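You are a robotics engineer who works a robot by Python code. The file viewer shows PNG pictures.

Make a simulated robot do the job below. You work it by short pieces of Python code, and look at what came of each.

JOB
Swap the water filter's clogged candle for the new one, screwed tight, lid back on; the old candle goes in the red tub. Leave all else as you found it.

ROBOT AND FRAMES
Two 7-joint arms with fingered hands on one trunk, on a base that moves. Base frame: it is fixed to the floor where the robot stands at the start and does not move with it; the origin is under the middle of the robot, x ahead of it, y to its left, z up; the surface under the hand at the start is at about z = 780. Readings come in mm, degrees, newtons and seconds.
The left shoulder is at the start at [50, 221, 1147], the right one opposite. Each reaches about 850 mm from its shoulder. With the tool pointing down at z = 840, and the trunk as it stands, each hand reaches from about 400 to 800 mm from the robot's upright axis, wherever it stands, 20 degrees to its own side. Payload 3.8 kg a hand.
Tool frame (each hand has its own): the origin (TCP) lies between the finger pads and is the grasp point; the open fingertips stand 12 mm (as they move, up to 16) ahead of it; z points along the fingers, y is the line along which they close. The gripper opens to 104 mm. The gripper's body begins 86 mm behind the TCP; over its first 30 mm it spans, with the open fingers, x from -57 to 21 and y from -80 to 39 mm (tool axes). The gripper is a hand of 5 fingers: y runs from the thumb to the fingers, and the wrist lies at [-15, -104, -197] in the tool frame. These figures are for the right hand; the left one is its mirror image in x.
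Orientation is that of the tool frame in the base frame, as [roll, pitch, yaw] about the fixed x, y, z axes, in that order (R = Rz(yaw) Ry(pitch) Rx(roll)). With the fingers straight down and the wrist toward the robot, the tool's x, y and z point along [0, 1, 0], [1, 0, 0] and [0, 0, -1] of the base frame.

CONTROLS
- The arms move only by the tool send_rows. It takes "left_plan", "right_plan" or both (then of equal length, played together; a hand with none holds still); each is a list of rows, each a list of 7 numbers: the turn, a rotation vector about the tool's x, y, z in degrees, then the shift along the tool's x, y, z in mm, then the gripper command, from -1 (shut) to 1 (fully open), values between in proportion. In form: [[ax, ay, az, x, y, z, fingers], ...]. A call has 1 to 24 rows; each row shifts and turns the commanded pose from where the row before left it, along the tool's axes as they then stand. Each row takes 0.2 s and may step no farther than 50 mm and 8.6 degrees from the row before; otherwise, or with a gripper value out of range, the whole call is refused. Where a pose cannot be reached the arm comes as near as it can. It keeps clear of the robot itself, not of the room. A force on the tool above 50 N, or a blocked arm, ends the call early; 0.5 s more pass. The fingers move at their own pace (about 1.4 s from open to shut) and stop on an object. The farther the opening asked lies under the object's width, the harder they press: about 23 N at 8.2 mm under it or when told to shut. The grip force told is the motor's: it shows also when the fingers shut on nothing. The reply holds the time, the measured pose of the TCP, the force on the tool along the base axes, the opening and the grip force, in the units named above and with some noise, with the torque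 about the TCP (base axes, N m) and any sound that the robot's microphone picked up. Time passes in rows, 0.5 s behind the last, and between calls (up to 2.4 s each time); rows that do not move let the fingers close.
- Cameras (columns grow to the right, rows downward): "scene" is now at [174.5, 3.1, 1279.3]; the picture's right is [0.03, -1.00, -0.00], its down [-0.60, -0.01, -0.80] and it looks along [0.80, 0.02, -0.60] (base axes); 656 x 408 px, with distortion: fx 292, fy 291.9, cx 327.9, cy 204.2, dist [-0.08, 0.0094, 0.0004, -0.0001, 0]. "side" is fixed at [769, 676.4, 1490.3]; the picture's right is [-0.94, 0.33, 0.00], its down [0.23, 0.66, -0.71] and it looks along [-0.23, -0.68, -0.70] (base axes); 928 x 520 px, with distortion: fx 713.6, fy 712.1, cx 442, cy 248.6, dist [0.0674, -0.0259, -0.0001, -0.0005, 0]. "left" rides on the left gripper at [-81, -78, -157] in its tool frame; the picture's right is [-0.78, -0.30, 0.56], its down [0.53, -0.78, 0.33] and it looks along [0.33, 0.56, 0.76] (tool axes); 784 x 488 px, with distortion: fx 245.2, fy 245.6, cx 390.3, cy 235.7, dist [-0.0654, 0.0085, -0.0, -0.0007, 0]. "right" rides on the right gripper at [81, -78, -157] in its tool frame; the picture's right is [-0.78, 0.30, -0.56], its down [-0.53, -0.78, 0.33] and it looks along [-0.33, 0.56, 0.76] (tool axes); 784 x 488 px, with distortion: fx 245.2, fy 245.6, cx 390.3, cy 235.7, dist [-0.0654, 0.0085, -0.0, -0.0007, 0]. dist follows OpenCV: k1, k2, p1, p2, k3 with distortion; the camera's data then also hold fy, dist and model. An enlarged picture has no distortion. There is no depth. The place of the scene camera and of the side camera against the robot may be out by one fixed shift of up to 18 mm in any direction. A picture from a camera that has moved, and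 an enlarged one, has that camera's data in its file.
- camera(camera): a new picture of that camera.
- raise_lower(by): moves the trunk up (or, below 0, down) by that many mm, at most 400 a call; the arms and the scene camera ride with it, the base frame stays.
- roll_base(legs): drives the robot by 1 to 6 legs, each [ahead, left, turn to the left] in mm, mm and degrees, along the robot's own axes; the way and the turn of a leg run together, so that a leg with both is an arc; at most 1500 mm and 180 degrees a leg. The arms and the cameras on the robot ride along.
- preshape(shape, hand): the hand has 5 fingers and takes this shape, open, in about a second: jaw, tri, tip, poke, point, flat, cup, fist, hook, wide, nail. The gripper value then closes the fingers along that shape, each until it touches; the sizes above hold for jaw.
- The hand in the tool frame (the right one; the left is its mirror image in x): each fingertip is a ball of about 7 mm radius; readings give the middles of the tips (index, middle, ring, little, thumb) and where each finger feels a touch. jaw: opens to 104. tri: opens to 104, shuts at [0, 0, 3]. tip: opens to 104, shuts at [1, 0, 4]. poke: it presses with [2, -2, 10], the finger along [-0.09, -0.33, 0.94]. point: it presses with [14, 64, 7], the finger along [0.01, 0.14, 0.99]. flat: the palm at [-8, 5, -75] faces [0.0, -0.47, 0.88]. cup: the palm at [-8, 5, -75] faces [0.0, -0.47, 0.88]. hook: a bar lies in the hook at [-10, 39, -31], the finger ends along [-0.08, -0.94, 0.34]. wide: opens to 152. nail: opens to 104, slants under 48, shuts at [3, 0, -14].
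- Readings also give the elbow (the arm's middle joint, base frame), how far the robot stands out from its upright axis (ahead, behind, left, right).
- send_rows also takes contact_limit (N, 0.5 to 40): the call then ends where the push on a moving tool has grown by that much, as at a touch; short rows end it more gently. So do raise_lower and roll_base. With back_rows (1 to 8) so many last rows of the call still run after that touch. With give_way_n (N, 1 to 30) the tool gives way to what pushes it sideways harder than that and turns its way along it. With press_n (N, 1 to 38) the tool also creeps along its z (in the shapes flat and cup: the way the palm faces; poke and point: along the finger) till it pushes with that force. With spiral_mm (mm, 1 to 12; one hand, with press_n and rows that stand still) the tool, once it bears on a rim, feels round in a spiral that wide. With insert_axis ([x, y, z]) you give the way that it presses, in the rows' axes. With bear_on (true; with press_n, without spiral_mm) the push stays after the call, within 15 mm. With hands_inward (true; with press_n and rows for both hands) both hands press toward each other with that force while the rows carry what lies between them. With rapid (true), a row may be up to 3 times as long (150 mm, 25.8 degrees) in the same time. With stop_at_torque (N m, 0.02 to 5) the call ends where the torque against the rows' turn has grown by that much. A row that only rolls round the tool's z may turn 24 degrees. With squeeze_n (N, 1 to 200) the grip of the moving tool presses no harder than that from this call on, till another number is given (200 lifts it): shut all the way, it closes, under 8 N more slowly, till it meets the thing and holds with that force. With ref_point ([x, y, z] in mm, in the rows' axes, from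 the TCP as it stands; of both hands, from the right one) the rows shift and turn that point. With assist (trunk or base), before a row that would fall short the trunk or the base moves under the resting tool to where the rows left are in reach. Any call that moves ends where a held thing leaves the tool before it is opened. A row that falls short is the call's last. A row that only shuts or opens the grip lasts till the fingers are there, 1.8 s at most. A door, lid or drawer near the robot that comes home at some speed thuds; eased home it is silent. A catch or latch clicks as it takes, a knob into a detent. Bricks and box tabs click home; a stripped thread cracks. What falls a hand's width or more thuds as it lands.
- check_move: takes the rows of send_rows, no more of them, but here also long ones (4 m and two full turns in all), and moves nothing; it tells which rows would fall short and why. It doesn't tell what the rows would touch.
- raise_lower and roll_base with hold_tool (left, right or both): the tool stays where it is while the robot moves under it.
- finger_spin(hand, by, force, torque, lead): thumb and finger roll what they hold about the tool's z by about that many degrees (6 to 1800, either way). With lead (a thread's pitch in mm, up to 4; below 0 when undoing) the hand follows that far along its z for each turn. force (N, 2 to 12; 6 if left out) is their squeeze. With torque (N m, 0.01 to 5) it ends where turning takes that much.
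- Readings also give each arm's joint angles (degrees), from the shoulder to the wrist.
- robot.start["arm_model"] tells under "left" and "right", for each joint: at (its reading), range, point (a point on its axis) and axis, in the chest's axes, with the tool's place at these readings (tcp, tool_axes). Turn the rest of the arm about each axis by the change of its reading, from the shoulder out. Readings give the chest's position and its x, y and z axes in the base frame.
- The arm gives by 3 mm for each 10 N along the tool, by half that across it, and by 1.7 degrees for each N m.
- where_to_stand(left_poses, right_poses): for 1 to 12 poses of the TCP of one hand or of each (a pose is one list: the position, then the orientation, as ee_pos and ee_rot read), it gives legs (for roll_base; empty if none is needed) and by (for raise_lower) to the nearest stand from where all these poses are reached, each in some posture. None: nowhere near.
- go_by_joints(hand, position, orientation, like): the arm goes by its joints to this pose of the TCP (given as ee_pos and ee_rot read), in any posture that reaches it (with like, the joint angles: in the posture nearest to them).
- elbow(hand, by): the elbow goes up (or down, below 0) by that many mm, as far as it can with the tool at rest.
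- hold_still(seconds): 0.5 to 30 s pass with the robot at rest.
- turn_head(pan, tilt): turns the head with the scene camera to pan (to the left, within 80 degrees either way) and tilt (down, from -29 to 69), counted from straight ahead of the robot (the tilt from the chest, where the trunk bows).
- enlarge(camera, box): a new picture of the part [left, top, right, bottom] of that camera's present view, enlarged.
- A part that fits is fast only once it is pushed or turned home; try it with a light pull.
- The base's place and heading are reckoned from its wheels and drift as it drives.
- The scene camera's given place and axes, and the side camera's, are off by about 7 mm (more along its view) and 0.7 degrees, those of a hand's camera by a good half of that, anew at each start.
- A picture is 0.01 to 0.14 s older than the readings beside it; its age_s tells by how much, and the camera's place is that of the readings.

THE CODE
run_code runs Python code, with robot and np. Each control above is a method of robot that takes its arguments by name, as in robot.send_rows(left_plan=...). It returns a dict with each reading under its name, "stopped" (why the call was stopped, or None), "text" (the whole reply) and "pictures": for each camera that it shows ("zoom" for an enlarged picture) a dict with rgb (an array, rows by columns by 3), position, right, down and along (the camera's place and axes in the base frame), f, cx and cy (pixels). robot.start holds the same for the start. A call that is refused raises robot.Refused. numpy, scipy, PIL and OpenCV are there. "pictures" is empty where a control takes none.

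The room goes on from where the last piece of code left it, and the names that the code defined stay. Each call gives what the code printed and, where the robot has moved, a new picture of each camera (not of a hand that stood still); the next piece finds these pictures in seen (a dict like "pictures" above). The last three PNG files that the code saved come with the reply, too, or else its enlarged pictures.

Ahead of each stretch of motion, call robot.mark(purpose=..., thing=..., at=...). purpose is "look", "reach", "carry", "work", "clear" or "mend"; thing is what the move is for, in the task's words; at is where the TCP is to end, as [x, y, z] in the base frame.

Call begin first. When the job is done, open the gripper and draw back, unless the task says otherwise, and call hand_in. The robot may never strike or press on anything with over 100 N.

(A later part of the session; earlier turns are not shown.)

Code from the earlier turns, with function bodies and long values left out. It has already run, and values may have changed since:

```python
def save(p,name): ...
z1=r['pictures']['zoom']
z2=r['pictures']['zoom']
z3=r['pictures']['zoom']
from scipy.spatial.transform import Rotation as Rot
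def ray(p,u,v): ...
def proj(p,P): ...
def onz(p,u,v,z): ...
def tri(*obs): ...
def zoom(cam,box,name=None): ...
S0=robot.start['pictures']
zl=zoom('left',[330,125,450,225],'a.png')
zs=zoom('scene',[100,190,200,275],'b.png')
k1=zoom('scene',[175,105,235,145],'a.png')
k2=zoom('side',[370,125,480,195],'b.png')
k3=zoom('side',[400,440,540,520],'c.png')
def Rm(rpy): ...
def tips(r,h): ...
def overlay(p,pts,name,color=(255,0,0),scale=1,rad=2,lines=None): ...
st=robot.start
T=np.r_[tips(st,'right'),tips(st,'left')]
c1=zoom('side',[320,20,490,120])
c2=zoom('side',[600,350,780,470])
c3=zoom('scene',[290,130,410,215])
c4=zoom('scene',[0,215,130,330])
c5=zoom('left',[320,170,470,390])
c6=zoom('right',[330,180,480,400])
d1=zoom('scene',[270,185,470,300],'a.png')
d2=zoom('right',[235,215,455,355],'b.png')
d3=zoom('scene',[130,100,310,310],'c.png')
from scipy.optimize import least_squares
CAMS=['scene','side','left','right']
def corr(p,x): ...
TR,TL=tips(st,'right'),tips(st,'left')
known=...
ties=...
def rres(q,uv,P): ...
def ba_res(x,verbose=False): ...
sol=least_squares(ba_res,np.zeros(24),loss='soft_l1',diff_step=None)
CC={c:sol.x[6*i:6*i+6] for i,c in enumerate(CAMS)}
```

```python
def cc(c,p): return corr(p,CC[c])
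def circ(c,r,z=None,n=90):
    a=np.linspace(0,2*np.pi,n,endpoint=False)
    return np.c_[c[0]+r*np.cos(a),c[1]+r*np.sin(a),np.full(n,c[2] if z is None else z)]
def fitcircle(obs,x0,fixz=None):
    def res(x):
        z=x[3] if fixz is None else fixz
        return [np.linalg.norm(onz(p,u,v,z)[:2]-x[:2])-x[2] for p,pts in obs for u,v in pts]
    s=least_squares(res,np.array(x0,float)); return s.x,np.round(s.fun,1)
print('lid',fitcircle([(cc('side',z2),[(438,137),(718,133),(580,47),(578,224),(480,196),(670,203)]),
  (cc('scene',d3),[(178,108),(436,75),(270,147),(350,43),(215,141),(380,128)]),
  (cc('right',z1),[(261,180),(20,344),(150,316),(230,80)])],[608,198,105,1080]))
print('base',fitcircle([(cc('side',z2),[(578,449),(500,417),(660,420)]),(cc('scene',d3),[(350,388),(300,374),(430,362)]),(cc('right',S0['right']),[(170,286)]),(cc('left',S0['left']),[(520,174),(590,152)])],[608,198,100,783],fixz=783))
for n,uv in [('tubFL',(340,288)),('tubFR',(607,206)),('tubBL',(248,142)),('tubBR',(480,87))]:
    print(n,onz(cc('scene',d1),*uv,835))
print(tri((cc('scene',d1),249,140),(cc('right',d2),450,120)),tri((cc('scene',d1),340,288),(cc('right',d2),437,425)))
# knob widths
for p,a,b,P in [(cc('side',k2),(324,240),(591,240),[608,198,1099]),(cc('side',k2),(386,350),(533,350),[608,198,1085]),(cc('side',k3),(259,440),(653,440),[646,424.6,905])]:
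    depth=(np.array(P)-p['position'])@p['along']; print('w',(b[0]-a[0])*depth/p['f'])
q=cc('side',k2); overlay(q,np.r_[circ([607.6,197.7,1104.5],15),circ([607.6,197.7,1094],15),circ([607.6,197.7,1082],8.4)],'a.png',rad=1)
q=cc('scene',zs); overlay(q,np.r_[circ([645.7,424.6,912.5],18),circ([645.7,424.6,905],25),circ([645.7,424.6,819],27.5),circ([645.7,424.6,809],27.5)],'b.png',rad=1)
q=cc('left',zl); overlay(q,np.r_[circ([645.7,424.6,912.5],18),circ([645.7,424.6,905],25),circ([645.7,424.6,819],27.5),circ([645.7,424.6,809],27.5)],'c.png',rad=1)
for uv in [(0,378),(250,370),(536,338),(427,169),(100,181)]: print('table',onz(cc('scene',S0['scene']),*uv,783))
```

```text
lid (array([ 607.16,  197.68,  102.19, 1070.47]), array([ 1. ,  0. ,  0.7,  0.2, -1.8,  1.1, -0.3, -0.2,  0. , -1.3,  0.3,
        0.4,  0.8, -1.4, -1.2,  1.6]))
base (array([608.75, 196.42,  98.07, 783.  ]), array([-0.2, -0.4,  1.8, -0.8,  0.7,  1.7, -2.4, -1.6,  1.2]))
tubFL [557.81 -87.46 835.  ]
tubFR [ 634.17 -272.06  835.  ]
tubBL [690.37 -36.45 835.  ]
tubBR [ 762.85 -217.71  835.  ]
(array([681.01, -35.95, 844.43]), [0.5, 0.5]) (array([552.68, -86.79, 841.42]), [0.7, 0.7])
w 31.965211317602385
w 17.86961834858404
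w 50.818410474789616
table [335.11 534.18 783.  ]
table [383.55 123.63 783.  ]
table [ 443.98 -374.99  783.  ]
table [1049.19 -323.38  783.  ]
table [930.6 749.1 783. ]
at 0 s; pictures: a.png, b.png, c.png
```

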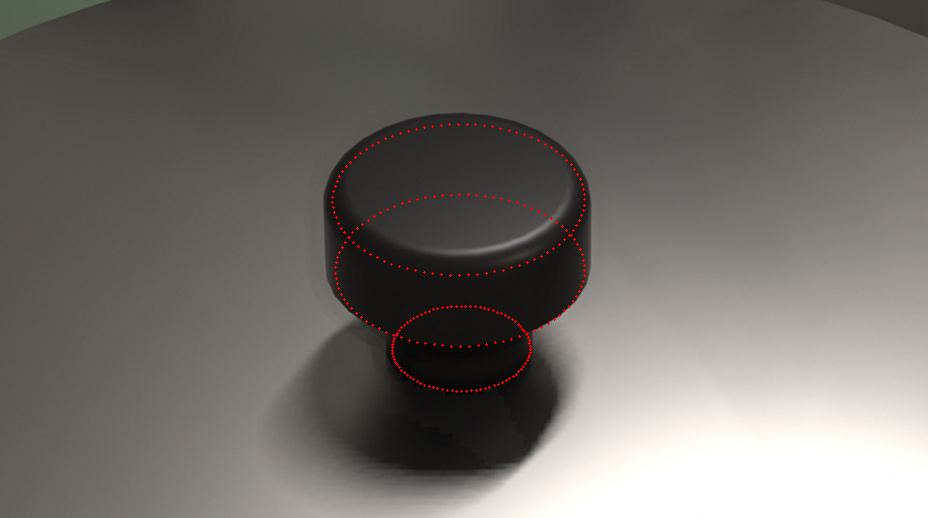

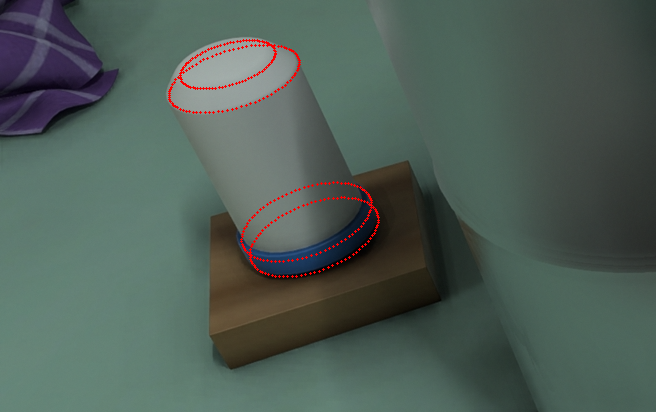

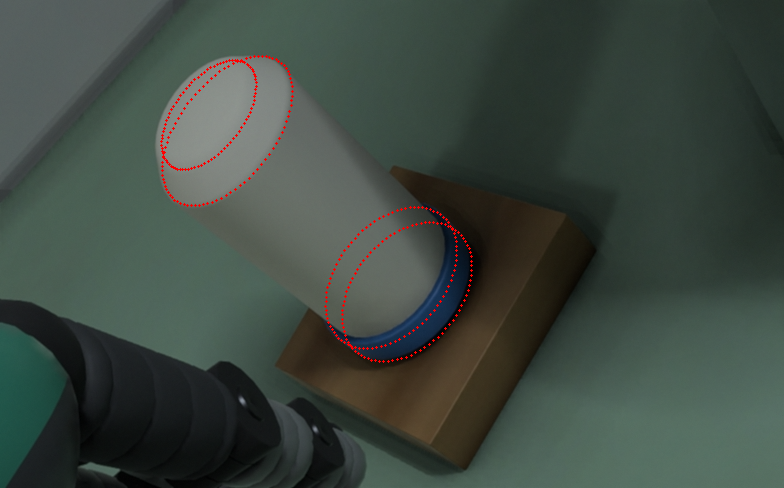

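```python
AM=st['arm_model']
def fk(h,q,chest_p,chest_R):
    m=AM[h]; R=np.eye(3); t=np.zeros(3); pts=[]
    for i in range(7):
        a=np.array(m['axis'][i]); a=a/np.linalg.norm(a); p=np.array(m['point'][i])
        pts.append(R@p+t)
        Ri=Rot.from_rotvec(a*np.radians(q[i]-m['at'][i])).as_matrix()
        t=t+R@(p-Ri@p); R=R@Ri
    Rt=np.array(m['tool_axes']).T; U,_,Vt=np.linalg.svd(Rt); Rt=U@Vt
    return chest_p+chest_R@(R@np.array(m['tcp'])+t), chest_R@R@Rt, chest_p+np.array(pts)@chest_R.T
def chest(r): return np.array(r['chest position']),np.array(r['chest axes']).T
def ik(h,P,R,q0,cp,cR,w=0.02):
    rg=np.array(AM[h]['range'])
    def res(q):
        p,r,_=fk(h,q,cp,cR)
        return np.r_[p-P,3*np.degrees(Rot.from_matrix(r@R.T).as_rotvec()),w*(q-q0)]
    s=least_squares(res,np.clip(q0,rg[:,0]+3.1,rg[:,1]-3.1),bounds=(rg[:,0]+3,rg[:,1]-3))
    return s.x,np.linalg.norm(s.fun[:6])
cp,cR=chest(st)
for h in('left','right'): print(fk(h,st[h+'_joint angles'],cp,cR)[0],st[h+'_ee_pos'])
def D(yaw): return Rm([180,0,yaw])
np.set_printoptions(precision=0,suppress=True)
for sh in ([0,0,200],[0,150,200]):
  print('shift',sh)
  for h,P,yaws in [('left',[607,198,1100],[30,60,90,120]),('left',[480,560,815],[90,120]),('left',[646,425,897],[0,30,60,90,120]),('left',[562,192,1020],[-30,0,30,60,90,120,150,180]),('left',[652,204,1020],[-30,0,30,60,90,120,150]),('right',[562,192,1020],[60,90,120,150,180,210]),('right',[652,204,1020],[60,90,120,150,180,210]),('right',[655,-153,900],[90,120])]:
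    for y in yaws:
        q,e=ik(h,np.array(P,float),D(y),np.array(st[h+'_joint angles']),cp+np.array(sh),cR)
        print(h,P,y,q,round(e,1))
print(robot.where_to_stand(left_poses=[[607,198,1100,180,0,90],[607,198,1150,180,0,90],[480,560,815,180,0,110],[646,425,897,180,0,60],[652,204,1190,180,0,45],[562,192,1020,180,0,45]],right_poses=[[652,204,1020,180,0,150],[652,204,1190,180,0,150],[562,192,1020,180,0,150],[655,-153,900,180,0,90]]))
```

```text
[425.57 418.58 946.63] [424.8, 417.9, 945.9]
[ 562.9    -6.82 1041.77] [562.0, -7.0, 1041.3]
shift [0, 0, 200]
left [607, 198, 1100] 30 [ 52.  16.  -7.  76.  49. -96. -48.] 0.0
left [607, 198, 1100] 60 [ 44.  18.  -9.  91.  35. -88. -16.] 0.0
left [607, 198, 1100] 90 [ 41.  14. -13.  98.  13. -91.  14.] 0.0
left [607, 198, 1100] 120 [  44.    9.  -18.   95.   -8. -100.   41.] 0.0
left [480, 560, 815] 90 [ 20.  31.  22.  51.  51. -49. -50.] 0.0
left [480, 560, 815] 120 [ 14.  26.  20.  64.  21. -43.   3.] 0.0
left [646, 425, 897] 0 [  68.   24.    5.   11.   40.  -75. -123.] 65.3
left [646, 425, 897] 30 [  66.   24.   12.   11.   41.  -65. -101.] 36.9
left [646, 425, 897] 60 [ 65.  24.  14.  11.  39. -55. -75.] 5.5
left [646, 425, 897] 90 [ 44.  22.   4.  46.  29. -51. -23.] 0.0
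left [646, 425, 897] 120 [ 42.  18.   1.  53.   1. -54.  23.] 0.0
left [562, 192, 1020] -30 [  62.   14.  -18.   47.   58. -112. -107.] 0.1
left [562, 192, 1020] 0 [  48.   15.   -8.   68.   55. -103.  -79.] 0.0
left [562, 192, 1020] 30 [ 37.  19.  -7.  86.  50. -89. -49.] 0.0
left [562, 192, 1020] 60 [ 29.  19.  -9.  99.  34. -80. -16.] 0.0
left [562, 192, 1020] 90 [ 26.  15. -13. 105.   9. -83.  16.] 0.0
left [562, 192, 1020] 120 [ 29.   9. -18. 102. -12. -93.  44.] 0.0
left [562, 192, 1020] 150 [  36.    4.  -22.   91.  -24. -107.   70.] 0.0
left [562, 192, 1020] 180 [  42.  -14.   -6.   75.  -48. -112.   85.] 0.0
left [652, 204, 1020] -30 [  81.    6.   -1.   11.   32.  -96. -124.] 35.9
left [652, 204, 1020] 0 [  80.    7.    5.   11.   34.  -88. -101.] 7.5
left [652, 204, 1020] 30 [ 57.  11.  -4.  53.  44. -84. -62.] 0.0
left [652, 204, 1020] 60 [ 46.  13.  -8.  72.  32. -75. -26.] 0.0
left [652, 204, 1020] 90 [ 42.  10. -11.  80.   9. -75.  10.] 0.0
left [652, 204, 1020] 120 [ 44.   5. -16.  77. -11. -83.  42.] 0.0
left [652, 204, 1020] 150 [ 53.   1. -20.  63. -21. -95.  72.] 0.0
right [562, 192, 1020] 60 [  80.  -20.  -90.   47. -144.   84.  -78.] 22.2
right [562, 192, 1020] 90 [  78.  -15.  -86.   52. -147.   73. -105.] 0.0
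right [562, 192, 1020] 120 [  77.   -6.  -83.   60. -137.   58. -136.] 0.0
right [562, 192, 1020] 150 [  95.   -5. -112.   59.  -90.   32. -169.] 11.3
right [562, 192, 1020] 180 [ 110.   -7. -134.   73.  -90.    7. -169.] 69.4
right [562, 192, 1020] 210 [ 101.  -15. -144.   39. -161.  -51. -113.] 60.3
right [652, 204, 1020] 60 [  82.  -20.  -90.   36. -143.   66.  -84.] 59.4
right [652, 204, 1020] 90 [  82.  -20.  -90.   32. -139.   53. -113.] 31.8
right [652, 204, 1020] 120 [  83.  -20.  -90.   25. -117.   40. -155.] 18.7
right [652, 204, 1020] 150 [  93.  -13. -116.   41.  -90.   26. -169.] 49.2
right [652, 204, 1020] 180 [ 104.  -13. -139.   56.  -90.    3. -169.] 100.8
right [652, 204, 1020] 210 [  94.  -17. -144.   24. -161.  -49. -116.] 98.4
right [655, -153, 900] 90 [  66.   27.  -80.   63. -143.   45. -127.] 0.0
right [655, -153, 900] 120 [  86.   27. -119.   59.  -91.   18. -169.] 7.4
shift [0, 150, 200]
left [607, 198, 1100] 30 [ 53.   3. -16.  76.  40. -90. -36.] 0.0
left [607, 198, 1100] 60 [ 47.   3. -20.  88.  21. -87.  -4.] 0.0
left [607, 198, 1100] 90 [ 46.  -1. -25.  90.  -1. -92.  25.] 0.0
left [607, 198, 1100] 120 [  50.   -7.  -29.   82.  -17. -102.   52.] 0.0
left [480, 560, 815] 90 [  5.  22.  11.  82.  34. -48. -19.] 0.0
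left [480, 560, 815] 120 [  5.  13.  12.  86.  -0. -51.  23.] 0.0
left [646, 425, 897] 0 [  69.   12.    6.   11.   36.  -75. -113.] 34.7
left [646, 425, 897] 30 [ 67.  13.  10.  12.  37. -66. -90.] 3.9
left [646, 425, 897] 60 [ 43.  14.  -1.  52.  37. -60. -45.] 0.0
left [646, 425, 897] 90 [ 36.  12.  -4.  65.  13. -55.  -1.] 0.0
left [646, 425, 897] 120 [ 38.   8.  -9.  64. -12. -62.  40.] 0.0
left [562, 192, 1020] -30 [  63.   -4.  -14.   43.   46. -106.  -99.] 0.1
left [562, 192, 1020] 0 [ 49.   2. -16.  68.  48. -95. -68.] 0.0
left [562, 192, 1020] 30 [ 39.   6. -19.  86.  39. -84. -36.] 0.0
left [562, 192, 1020] 60 [ 33.   5. -23.  95.  18. -80.  -4.] 0.0
left [562, 192, 1020] 90 [ 32.   0. -27.  97.  -6. -85.  27.] 0.0
left [562, 192, 1020] 120 [ 36.  -5. -32.  89. -22. -97.  56.] 0.0
left [562, 192, 1020] 150 [  44.  -12.  -33.   73.  -28. -110.   83.] 0.0
left [562, 192, 1020] 180 [  52.  -20.  -23.   54.  -33. -112.  108.] 23.1
left [652, 204, 1020] -30 [  81.   -7.   -1.   11.   32.  -89. -114.] 37.1
left [652, 204, 1020] 0 [ 80.  -6.   3.  11.  32. -80. -90.] 5.9
left [652, 204, 1020] 30 [ 57.  -1. -12.  54.  36. -77. -50.] 0.0
left [652, 204, 1020] 60 [ 48.  -1. -17.  70.  19. -72. -13.] 0.0
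left [652, 204, 1020] 90 [ 46.  -4. -22.  73.  -4. -75.  23.] 0.0
left [652, 204, 1020] 120 [ 51.  -9. -26.  63. -19. -85.  55.] 0.0
left [652, 204, 1020] 150 [ 65. -16. -28.  38. -23. -94.  87.] 0.1
right [562, 192, 1020] 60 [  75.    5.  -83.   75. -150.   94.  -82.] 0.0
right [562, 192, 1020] 90 [  75.   16.  -83.   86. -148.   77. -106.] 0.0
right [562, 192, 1020] 120 [  74.   22.  -81.   88. -135.   59. -139.] 0.0
right [562, 192, 1020] 150 [ 105.   19. -121.   84.  -90.   24. -169.] 13.1
right [562, 192, 1020] 180 [ 111.    8. -144.   70. -161.  -32. -105.] 33.1
right [562, 192, 1020] 210 [ 104.    4. -144.   52. -161.  -58. -124.] 60.5
right [652, 204, 1020] 60 [  81.  -12.  -83.   37. -146.   78.  -95.] 0.0
right [652, 204, 1020] 90 [  78.    3.  -81.   56. -143.   65. -119.] 0.0
right [652, 204, 1020] 120 [  76.    8.  -76.   57. -127.   52. -158.] 0.0
right [652, 204, 1020] 150 [ 101.   10. -122.   66.  -90.   22. -169.] 41.7
right [652, 204, 1020] 180 [  98.   -1. -144.   35. -161.  -48. -102.] 46.9
right [652, 204, 1020] 210 [  94.   -3. -144.   24. -161.  -64. -122.] 78.4
right [655, -153, 900] 90 [  64.   41.  -76.   60. -128.   36. -149.] 0.0
right [655, -153, 900] 120 [  93.   39. -132.   64.  -90.    8. -169.] 33.1
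{'stopped': None, 'text': 'legs: [[75.0, 150.0, 0.0]]\nby: 0.0', 'legs': [[75.0, 150.0, 0.0]], 'by': 0.0, 'pictures': {}}
at 0 s; pictures: scene, side
```

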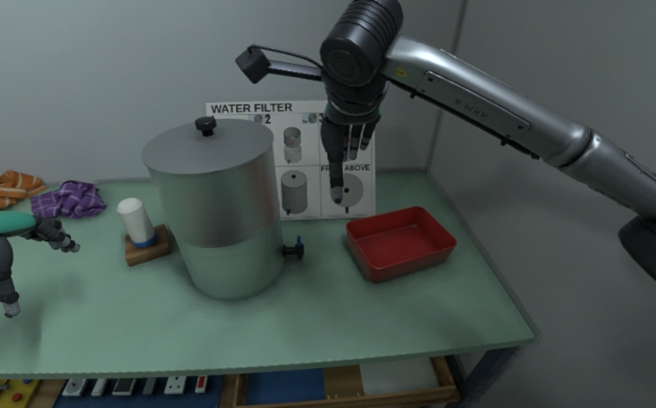

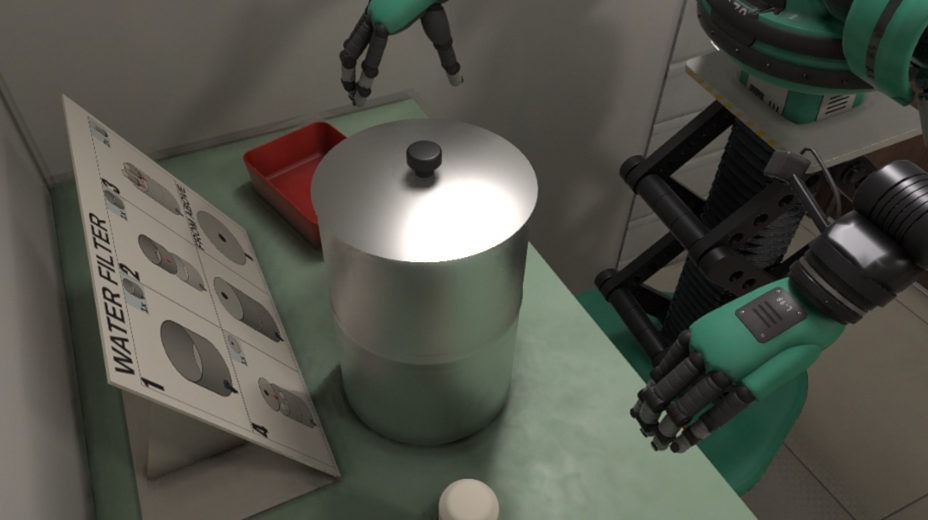

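```python
from scipy.spatial.transform import Slerp
np.set_printoptions(precision=1,suppress=True)
last=st
def upd(r,show=True):
    global last
    last=r
    if show: print(r['text'])
    return r
def pose(h,r=None):
    r=r or last
    return np.array(r[h+'_ee_pos'],float),Rm(r[h+'_ee_rot'])
def G(mm): return float(np.clip(mm/52-1,-1,1))
def rows_from(poses,P0,R0):
    rows=[]
    for P,R,g in poses:
        rv=np.degrees(Rot.from_matrix(R0.T@R).as_rotvec()); t=R0.T@(P-P0)
        rows.append([*map(float,rv),*map(float,t),float(g)]); P0,R0=P,R
    return rows
def path(P0,R0,g0,wps,v=40,w=7.5,blend=35,ease=2,n=None):
    """flowing path through waypoints (P,R,g); corners rounded; returns list of poses, one per row"""
    Ps=[np.array(P0,float)]+[np.array(x[0],float) for x in wps]; Rs=[R0]+[x[1] for x in wps]; gs=[g0]+[x[2] for x in wps]
    L=[max(np.linalg.norm(Ps[i+1]-Ps[i])/v,np.degrees(Rot.from_matrix(Rs[i].T@Rs[i+1]).magnitude())/w,1e-3) for i in range(len(wps))]
    s=np.r_[0,np.cumsum(L)]; sl=Slerp(s,Rot.from_matrix(np.array(Rs))); Pa=np.array(Ps)
    n=n or max(1,int(np.ceil(s[-1]+ease)))
    e=min(ease,n/2); tt=np.linspace(0,n,2001); vel=np.minimum(1,np.minimum(tt,n-tt)/e) if e>0 else np.ones_like(tt)
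    cum=np.r_[0,np.cumsum((vel[1:]+vel[:-1])/2)]; cum*=s[-1]/cum[-1]
    out=[]
    for k in range(1,n+1):
        u=min(np.interp(k,tt,cum),s[-1]); b=min(blend/v,u,s[-1]-u)
        us=np.linspace(u-b,u+b,21)
        P=np.array([np.interp(us,s,Pa[:,j]).mean() for j in range(3)])
        out.append((P,sl(u).as_matrix(),float(np.interp(u,s,gs))))
    return out
GR={'left':1.0,'right':1.0}
def mk(h,wps,**k):
    P0,R0=pose(h); ps=path(P0,R0,GR[h],wps,**k); return rows_from(ps,P0,R0),ps
def brief(r,h):
    print(h,'t',r['time'],'stop',r['stopped'],'pos',r[h+'_ee_pos'],'rot',r[h+'_ee_rot'],'F',r[h+'_contact_force'],'T',r[h+'_wrist_torque'],'gap',r[h+'_finger_gap'],'grip',r[h+'_gripper_force'],'q',r[h+'_joint angles'])
def send(h,rows,full=False,**k):
    for i in range(0,len(rows),24):
        r=robot.send_rows(**{h+'_plan':rows[i:i+24]},**k); upd(r,full); GR[h]=rows[i:i+24][-1][6]
        if not full: brief(r,h)
        if r['stopped']: break
    return r
def chk(h,rows): print(robot.check_move(**{h+'_plan':rows[:24]})['text'])
KNOB=np.array([607.5,197.7,1100.])
robot.mark(purpose="reach",thing="filter lid",at=KNOB.tolist())
r=upd(robot.raise_lower(by=200))
r=upd(robot.preshape(shape="tri",hand="left"))
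```

```text
time: 3.0
left_ee_pos: [426.3, 417.9, 1144.2]
left_ee_rot: [-179.6, 0.2, 90.1]
left_contact_force: [-0.8, -0.1, -1.0]
left_wrist_torque: [0.01, -0.01, -0.01]
left_finger_gap: 103.6
left_gripper_force: 0.1
left_shape: jaw
left_fingertips: [[-6.5, 58.0, 3.0], [11.2, 58.8, 4.4], [27.7, 60.3, -0.2], [43.0, 57.2, -18.6], [-0.7, -58.4, 2.1]]
left_joint angles: [4.0, 44.1, 23.0, 116.9, 48.7, -91.7, 3.7]
left_elbow: [48.2, 434.9, 1154.0]
right_ee_pos: [562.1, -7.2, 1238.9]
right_ee_rot: [-179.8, 0.1, 90.0]
right_contact_force: [-0.7, -0.4, 0.1]
right_wrist_torque: [0.03, -0.04, 0.0]
right_finger_gap: 103.5
right_gripper_force: 0.1
right_shape: jaw
right_fingertips: [[6.1, 57.5, 3.3], [-11.1, 58.5, 3.5], [-28.0, 59.3, -0.1], [-43.9, 57.0, -18.8], [-0.3, -59.6, 2.2]]
right_joint angles: [96.0, 21.7, -83.7, 85.6, -118.3, 82.4, -116.0]
right_elbow: [291.2, -298.4, 1382.6]
trunk travel left (down, up): [-425.0, 31.0]
robot x, y, heading: [4.8, 2.5, 0.3]
stands out: [638.0, 316.0, 501.0, 369.0]
chest position: [-28.6, -0.5, 1353.3]
chest axes: [[1.0, 0.0, -0.0044], [0.0, 1.0, -0.0002], [0.0044, 0.0002, 1.0]]
head pan, tilt: [1.5, 28.8]
time: 3.9
left_ee_pos: [424.9, 417.9, 1145.7]
left_ee_rot: [-179.7, 0.2, 90.1]
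left_contact_force: [-0.2, -0.3, 0.8]
left_wrist_torque: [0.01, 0.02, -0.02]
left_finger_gap: 102.1
left_gripper_force: 0.0
left_shape: tri
left_fingertips: [[-9.2, 57.7, 3.1], [9.0, 59.3, 5.3], [25.4, -8.1, -51.1], [36.4, -9.1, -55.8], [-0.7, -58.4, 2.1]]
left_joint angles: [4.0, 44.1, 23.1, 116.9, 48.7, -91.7, 3.8]
left_elbow: [51.6, 433.2, 1156.0]
right_ee_pos: [561.6, -7.6, 1240.1]
right_ee_rot: [-179.9, 0.1, 90.0]
right_contact_force: [-0.5, -0.5, -0.2]
right_wrist_torque: [0.01, -0.02, -0.03]
right_finger_gap: 103.5
right_gripper_force: 0.0
right_shape: jaw
right_fingertips: [[6.1, 57.5, 3.3], [-11.1, 58.5, 3.5], [-28.0, 59.3, -0.1], [-43.9, 57.0, -18.8], [-0.3, -59.6, 2.2]]
right_joint angles: [96.1, 21.7, -83.7, 85.6, -118.3, 82.4, -116.0]
right_elbow: [291.2, -298.4, 1382.6]
trunk travel left (down, up): [-425.0, 31.0]
robot x, y, heading: [4.8, 2.5, 0.3]
stands out: [638.0, 316.0, 501.0, 369.0]
chest position: [-29.2, 0.4, 1352.7]
chest axes: [[1.0, 0.0, -0.0039], [0.0, 1.0, -0.0001], [0.0039, 0.0001, 1.0]]
head pan, tilt: [1.5, 28.8]
at 4 s; pictures: scene, right, left, side
```

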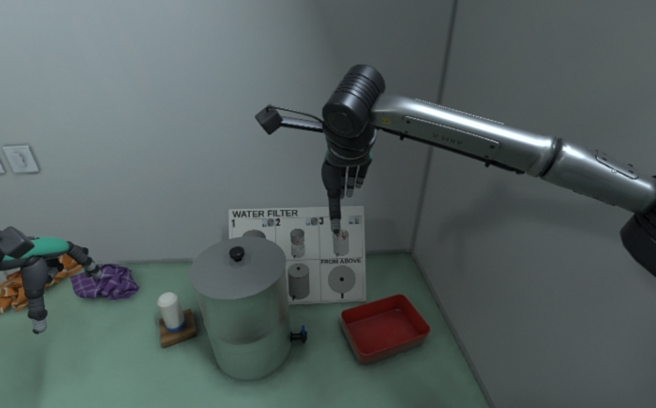

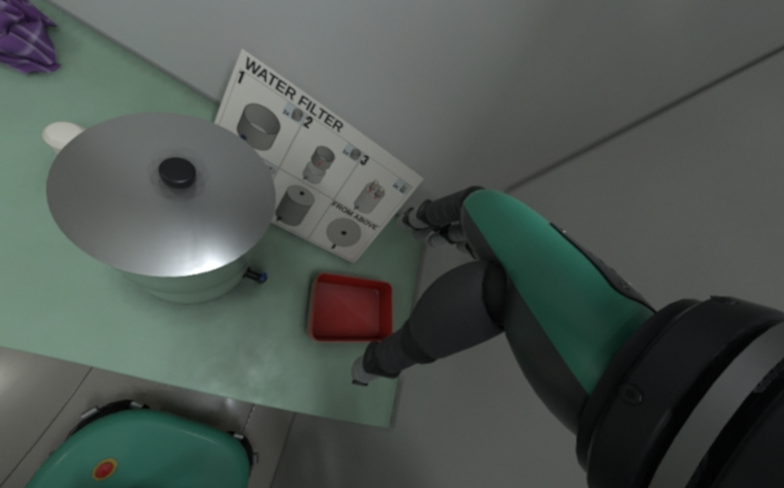

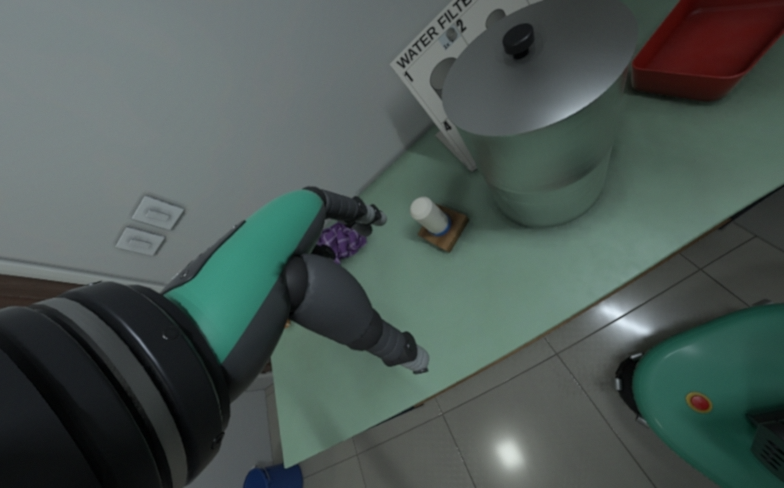

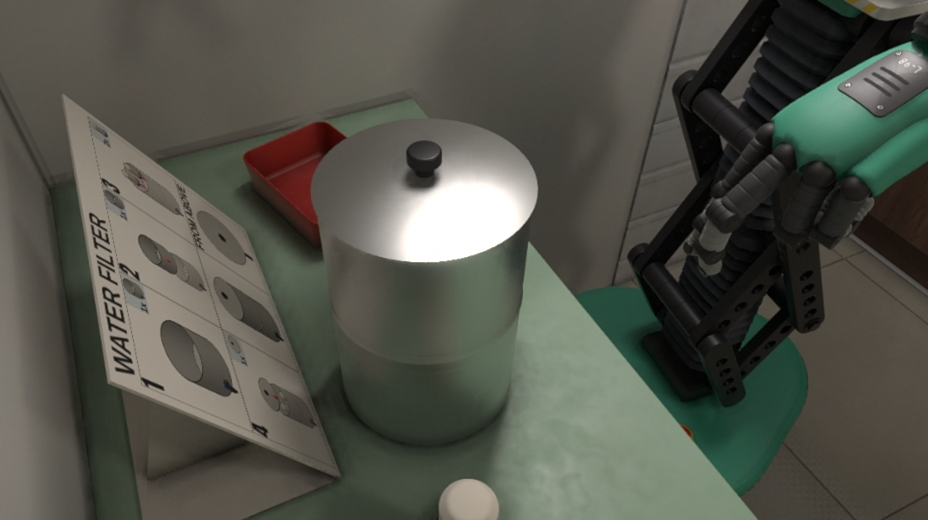

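```python
S1=dict(seen)
e1=cc('right',zoom('right',[145,145,210,200])); overlay(e1,np.r_[circ([607.6,197.7,1104.5],16),circ([607.6,197.7,1094],16)],'a.png',rad=1)
e2=cc('left',zoom('left',[485,15,555,70])); overlay(e2,np.r_[circ([607.6,197.7,1104.5],16),circ([607.6,197.7,1094],16)],'b.png',rad=1)
LIDT=np.array([480,545.,783])
overlay(cc('left',S1['left']),np.r_[circ(LIDT,102),circ([607.5,197.7,1070.5],102)],'c.png',rad=1)
cp,cR=chest(last)
for P,y in [([607,198,1100],90),([607,198,1150],90),([480,545,812],90),([480,545,812],105),([646,425,897],90),([646,425,897],105),([652,204,1020],60),([652,204,1020],90),([652,204,1020],130)]:
    q,e=ik('left',np.array(P,float),D(y),np.array(last['left_joint angles']),cp,cR); print(P,y,q,round(e,1))
rows,ps=mk('left',[([607.5,197.7,1146],D(90),G(62)),([607.5,197.7,1118],D(90),G(60))],blend=20)
chk('left',rows); print(np.array([p[0] for p in ps]))
```

```text
[607, 198, 1100] 90 [ 40.3  14.4 -16.   85.7  14.8 -84.9  14.4] 0.0
[607, 198, 1150] 90 [ 45.7  14.9 -16.2  86.6  16.6 -90.8  14.7] 0.0
[480, 545, 812] 90 [ 22.9  31.1  14.7  38.6  51.8 -44.1 -50.8] 0.1
[480, 545, 812] 105 [ 16.8  30.7  10.4  48.5  39.1 -38.8 -20.5] 0.0
[646, 425, 897] 90 [ 57.6  20.1   1.8  11.3  30.6 -36.4 -34.2] 5.3
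[646, 425, 897] 105 [ 52.5  19.2  -4.4  21.2  17.5 -38.   -2.9] 0.2
[652, 204, 1020] 60 [ 47.7  11.5 -10.9  55.4  33.6 -68.7 -29.3] 0.0
[652, 204, 1020] 90 [ 42.6   9.8 -14.9  65.4  11.6 -68.7   9.8] 0.0
[652, 204, 1020] 130 [ 48.1   3.6 -21.1  57.2 -12.1 -80.5  55.3] 0.0
every row is in reach
left fingertips at the last pose, as now bent (base frame): [[665.0, 189.0, 1116.0], [666.0, 207.0, 1115.0], [599.0, 222.0, 1170.0], [597.0, 233.0, 1175.0], [548.0, 198.0, 1116.0]]
[[ 431.2  410.3 1145.7]
 [ 450.   387.7 1145.7]
 [ 475.   357.5 1145.8]
 [ 500.1  327.2 1145.8]
 [ 525.1  297.  1145.9]
 [ 550.2  266.8 1145.9]
 [ 575.3  236.6 1145.9]
 [ 599.6  207.2 1144.9]
 [ 607.5  197.7 1127.8]
 [ 607.5  197.7 1118. ]]
at 4 s; pictures: scene, side, a.png, b.png, c.png
```

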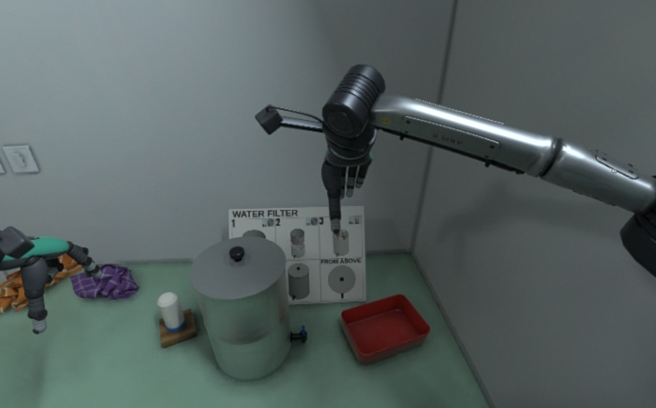

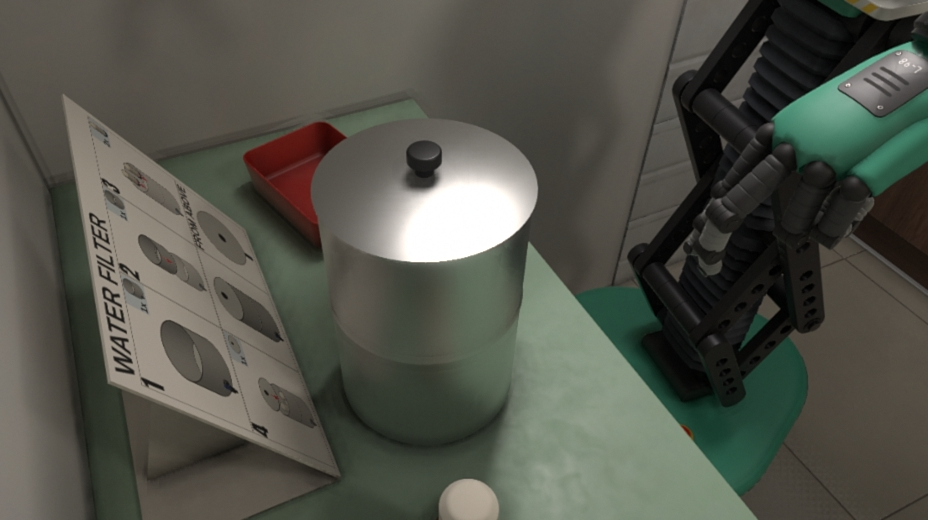

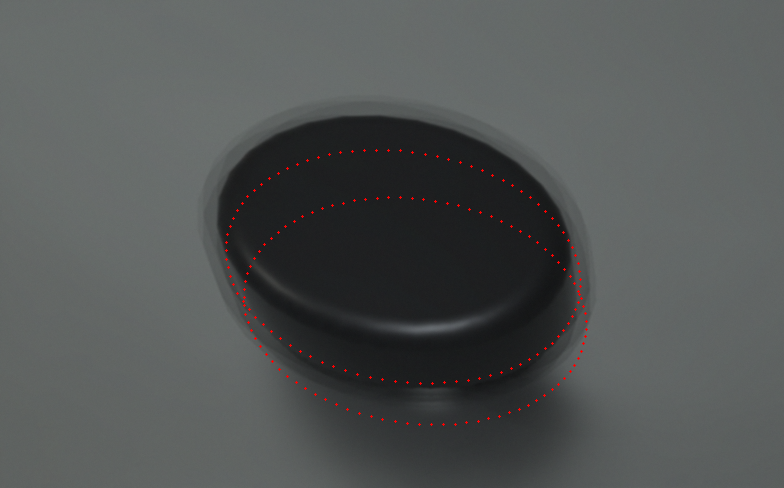

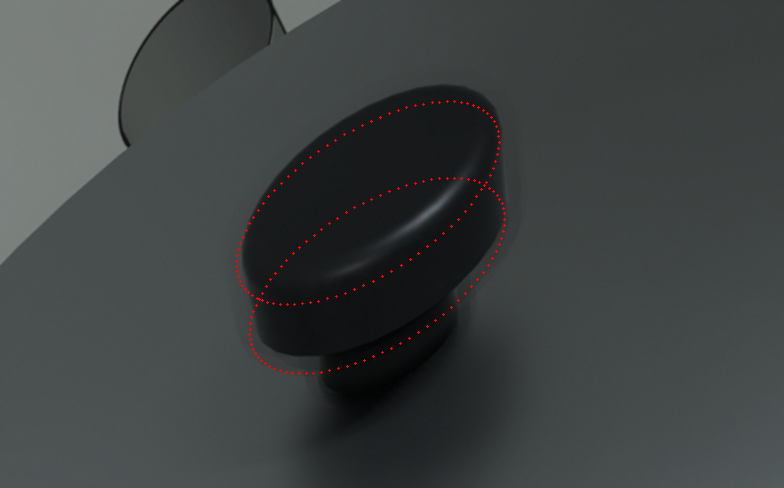

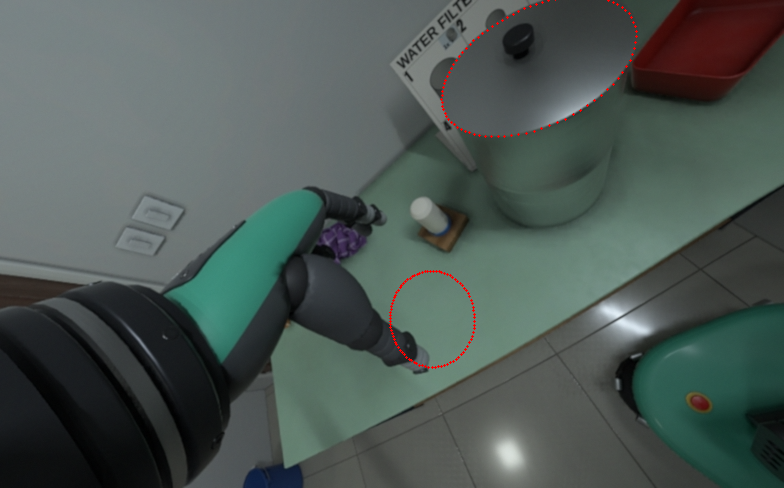

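```python
KNOB=np.array([608.,198.,1102.5])
robot.mark(purpose="reach",thing="filter lid",at=KNOB.tolist())
rows,ps=mk('left',[([608,198,1146],D(90),G(64)),(KNOB,D(90),G(56))],blend=22,v=38)
r=send('left',rows,full=True)
T=tips(last,'left')
q=cc('side',zoom('side',[350,90,500,200])); overlay(q,T,'a.png')
q=cc('right',zoom('right',[110,110,250,220])); overlay(q,T,'b.png')
q=cc('left',zoom('left',[330,180,480,350])); overlay(q,T,'c.png')
```

```text
time: 6.6
left_ee_pos: [608.8, 196.8, 1103.4]
left_ee_rot: [179.8, -0.1, 90.0]
left_contact_force: [-0.3, 0.4, -0.3]
left_wrist_torque: [0.02, 0.06, 0.0]
left_finger_gap: 52.8
left_gripper_force: 0.1
left_shape: tri
left_fingertips: [[-9.0, 33.9, 4.0], [8.8, 32.6, 3.7], [25.4, -6.6, -56.2], [36.1, -8.4, -62.3], [-0.3, -33.2, 2.2]]
left_joint angles: [43.6, 22.2, -25.1, 85.9, 22.7, -82.6, 21.4]
left_elbow: [219.2, 321.1, 1168.8]
right_ee_pos: [562.0, -7.6, 1240.5]
right_ee_rot: [-179.9, 0.1, 90.0]
right_contact_force: [-0.3, 0.3, -0.5]
right_wrist_torque: [0.04, -0.01, 0.02]
right_finger_gap: 103.5
right_gripper_force: 0.0
right_shape: jaw
right_fingertips: [[6.1, 57.5, 3.3], [-11.1, 58.5, 3.5], [-28.0, 59.3, -0.1], [-43.9, 57.0, -18.8], [-0.3, -59.6, 2.2]]
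right_joint angles: [96.1, 21.6, -83.6, 85.4, -118.3, 82.4, -116.0]
right_elbow: [291.0, -304.1, 1384.3]
left joints allow a turn about the tool's z of: [90.0, -100.0]
trunk travel left (down, up): [-425.0, 31.0]
robot x, y, heading: [4.8, 2.5, 0.3]
stands out: [675.0, 316.0, 393.0, 369.0]
chest position: [-29.0, 0.3, 1352.7]
chest axes: [[1.0, 0.0, -0.0041], [0.0, 1.0, 0.0], [0.0041, 0.0, 1.0]]
head pan, tilt: [1.5, 28.8]
at 7 s; pictures: scene, left, side, a.png, b.png, c.png
```

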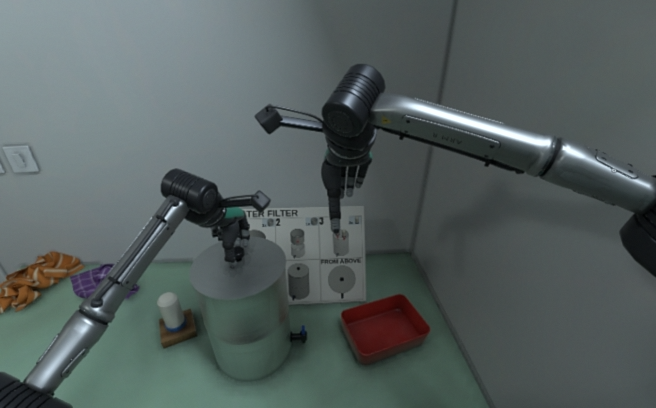

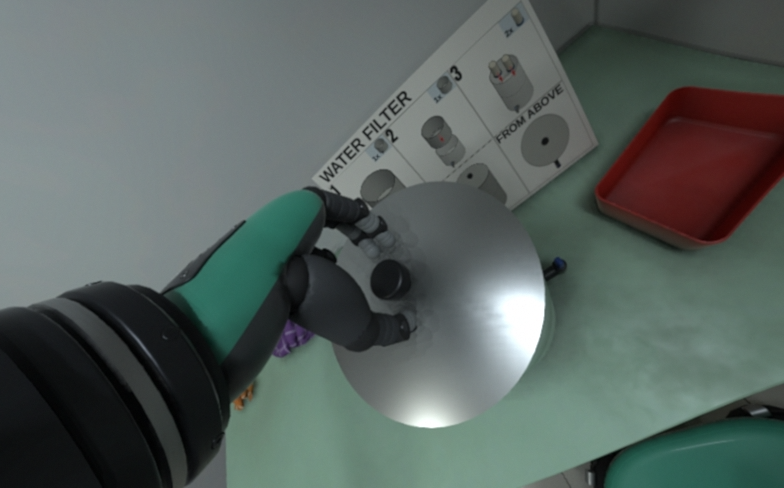

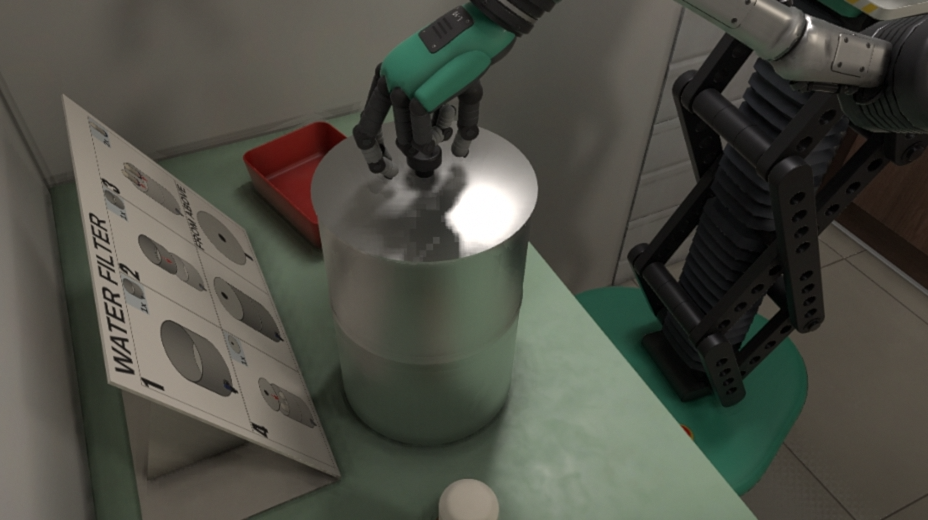

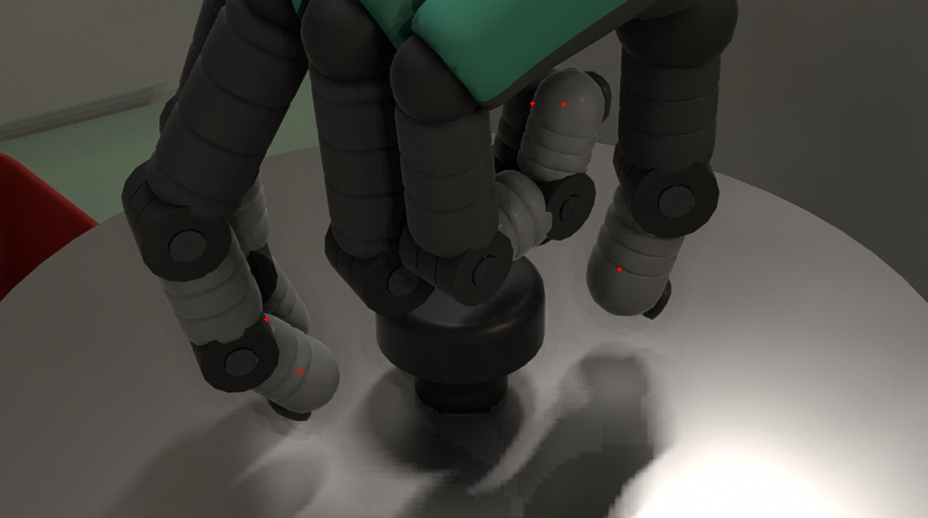

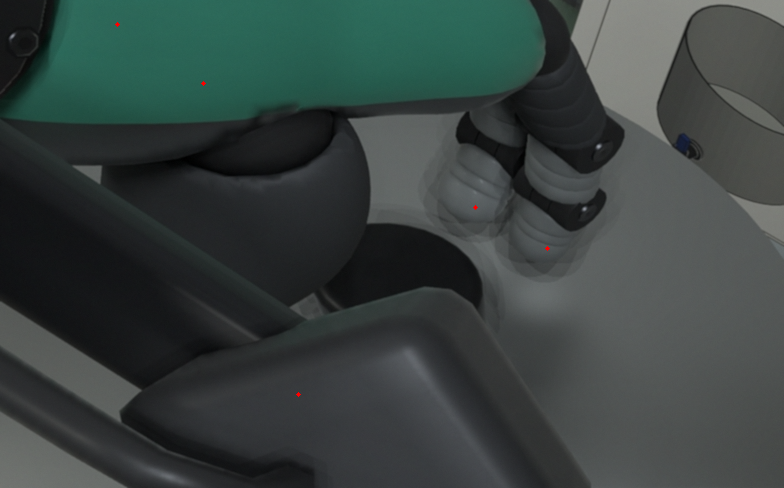

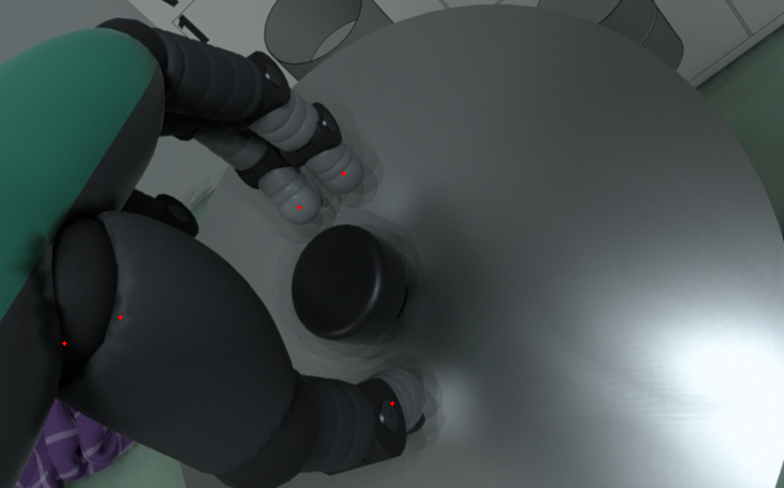

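```python
print(tri((q,338,283),(cc('side',k2),459,183)))
robot.mark(purpose="reach",thing="filter lid",at=KNOB.tolist())
r=send('left',[[0,0,0,0,0,0,-1]],full=True)
LIDGRIP=pose('left')
robot.mark(purpose="carry",thing="filter lid",at=[480,545,815])
r=send('left',[[0,0,0,0,0,-4,-1],[0,0,0,0,0,-8,-1],[0,0,0,0,0,-12,-1],[0,0,0,0,0,-12,-1],[0,0,0,0,0,-8,-1]],full=True)
q1=cc('side',zoom('side',[290,60,560,300],'a.png'))
```

```text
(array([ 608.1,  197.4, 1106.8]), [0.6, 0.6])
time: 8.5
left_ee_pos: [608.7, 196.9, 1103.4]
left_ee_rot: [179.6, -0.2, 89.8]
left_contact_force: [-0.2, -0.3, 0.5]
left_mean force: [0.24, -0.07, 0.22]
left_wrist_torque: [-0.03, -0.09, 0.02]
left_finger_gap: 21.5
left_gripper_force: 22.8
left_shape: tri
left_fingertips: [[-9.0, 17.9, 3.8], [8.8, 18.5, 4.1], [23.7, -7.0, -59.6], [36.0, -8.7, -66.1], [0.4, -20.3, 3.2]]
left_touch: [[-7.3, 14.7, 4.5], [6.7, 14.8, 4.2], -, -, [0.6, -15.0, 3.4]]
left_joint angles: [43.5, 22.2, -25.1, 86.0, 22.7, -82.5, 21.4]
left_elbow: [219.2, 321.1, 1168.8]
right_ee_pos: [562.1, -7.6, 1240.5]
right_ee_rot: [-179.9, 0.1, 90.0]
right_contact_force: [0.7, 0.5, -0.6]
right_mean force: [0.05, 0.04, -0.14]
right_wrist_torque: [0.01, -0.01, 0.01]
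right_finger_gap: 103.5
right_gripper_force: 0.0
right_shape: jaw
right_fingertips: [[6.1, 57.5, 3.3], [-11.1, 58.5, 3.5], [-28.0, 59.3, -0.1], [-43.9, 57.0, -18.8], [-0.3, -59.6, 2.2]]
right_joint angles: [96.1, 21.6, -83.6, 85.4, -118.3, 82.4, -116.0]
right_elbow: [291.0, -304.1, 1384.3]
left joints allow a turn about the tool's z of: [90.0, -100.0]
trunk travel left (down, up): [-425.0, 31.0]
robot x, y, heading: [4.8, 2.5, 0.3]
stands out: [666.0, 316.0, 393.0, 369.0]
chest position: [-28.9, 0.3, 1352.7]
chest axes: [[1.0, 0.0, -0.0041], [0.0, 1.0, 0.0], [0.0041, 0.0, 1.0]]
head pan, tilt: [1.5, 28.8]
time: 9.9
left_ee_pos: [606.9, 198.4, 1147.4]
left_ee_rot: [179.7, -0.2, 90.0]
left_contact_force: [-0.4, 0.0, -1.0]
left_wrist_torque: [0.01, 0.01, -0.01]
left_finger_gap: 20.7
left_gripper_force: 22.5
left_shape: tri
left_fingertips: [[-9.9, 17.2, 4.3], [8.8, 18.5, 4.1], [25.0, -4.1, -66.2], [37.6, -4.4, -69.5], [-1.4, -18.7, 2.9]]
left_touch: [[-7.5, 13.8, 4.1], [8.3, 14.6, 3.8], -, -, [-0.4, -15.1, 2.6]]
left_joint angles: [47.7, 21.9, -24.2, 87.2, 24.0, -88.1, 21.0]
left_elbow: [230.2, 319.5, 1187.0]
right_ee_pos: [561.2, -6.4, 1239.7]
right_ee_rot: [-179.9, 0.1, 90.0]
right_contact_force: [0.1, 0.0, 0.0]
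right_wrist_torque: [-0.01, 0.01, 0.0]
right_finger_gap: 103.5
right_gripper_force: 0.1
right_shape: jaw
right_fingertips: [[6.1, 57.5, 3.3], [-11.1, 58.5, 3.5], [-28.0, 59.3, -0.1], [-43.9, 57.0, -18.8], [-0.3, -59.6, 2.2]]
right_joint angles: [96.1, 21.6, -83.6, 85.4, -118.3, 82.4, -116.0]
right_elbow: [291.0, -304.1, 1384.3]
left joints allow a turn about the tool's z of: [90.0, -100.0]
trunk travel left (down, up): [-425.0, 31.0]
robot x, y, heading: [4.8, 2.5, 0.3]
stands out: [664.0, 316.0, 392.0, 369.0]
chest position: [-28.7, 0.4, 1352.7]
chest axes: [[1.0, 0.0, -0.0043], [0.0, 1.0, -0.0001], [0.0043, 0.0001, 1.0]]
head pan, tilt: [1.5, 28.8]
at 10 s; pictures: scene, left, side, a.png
```

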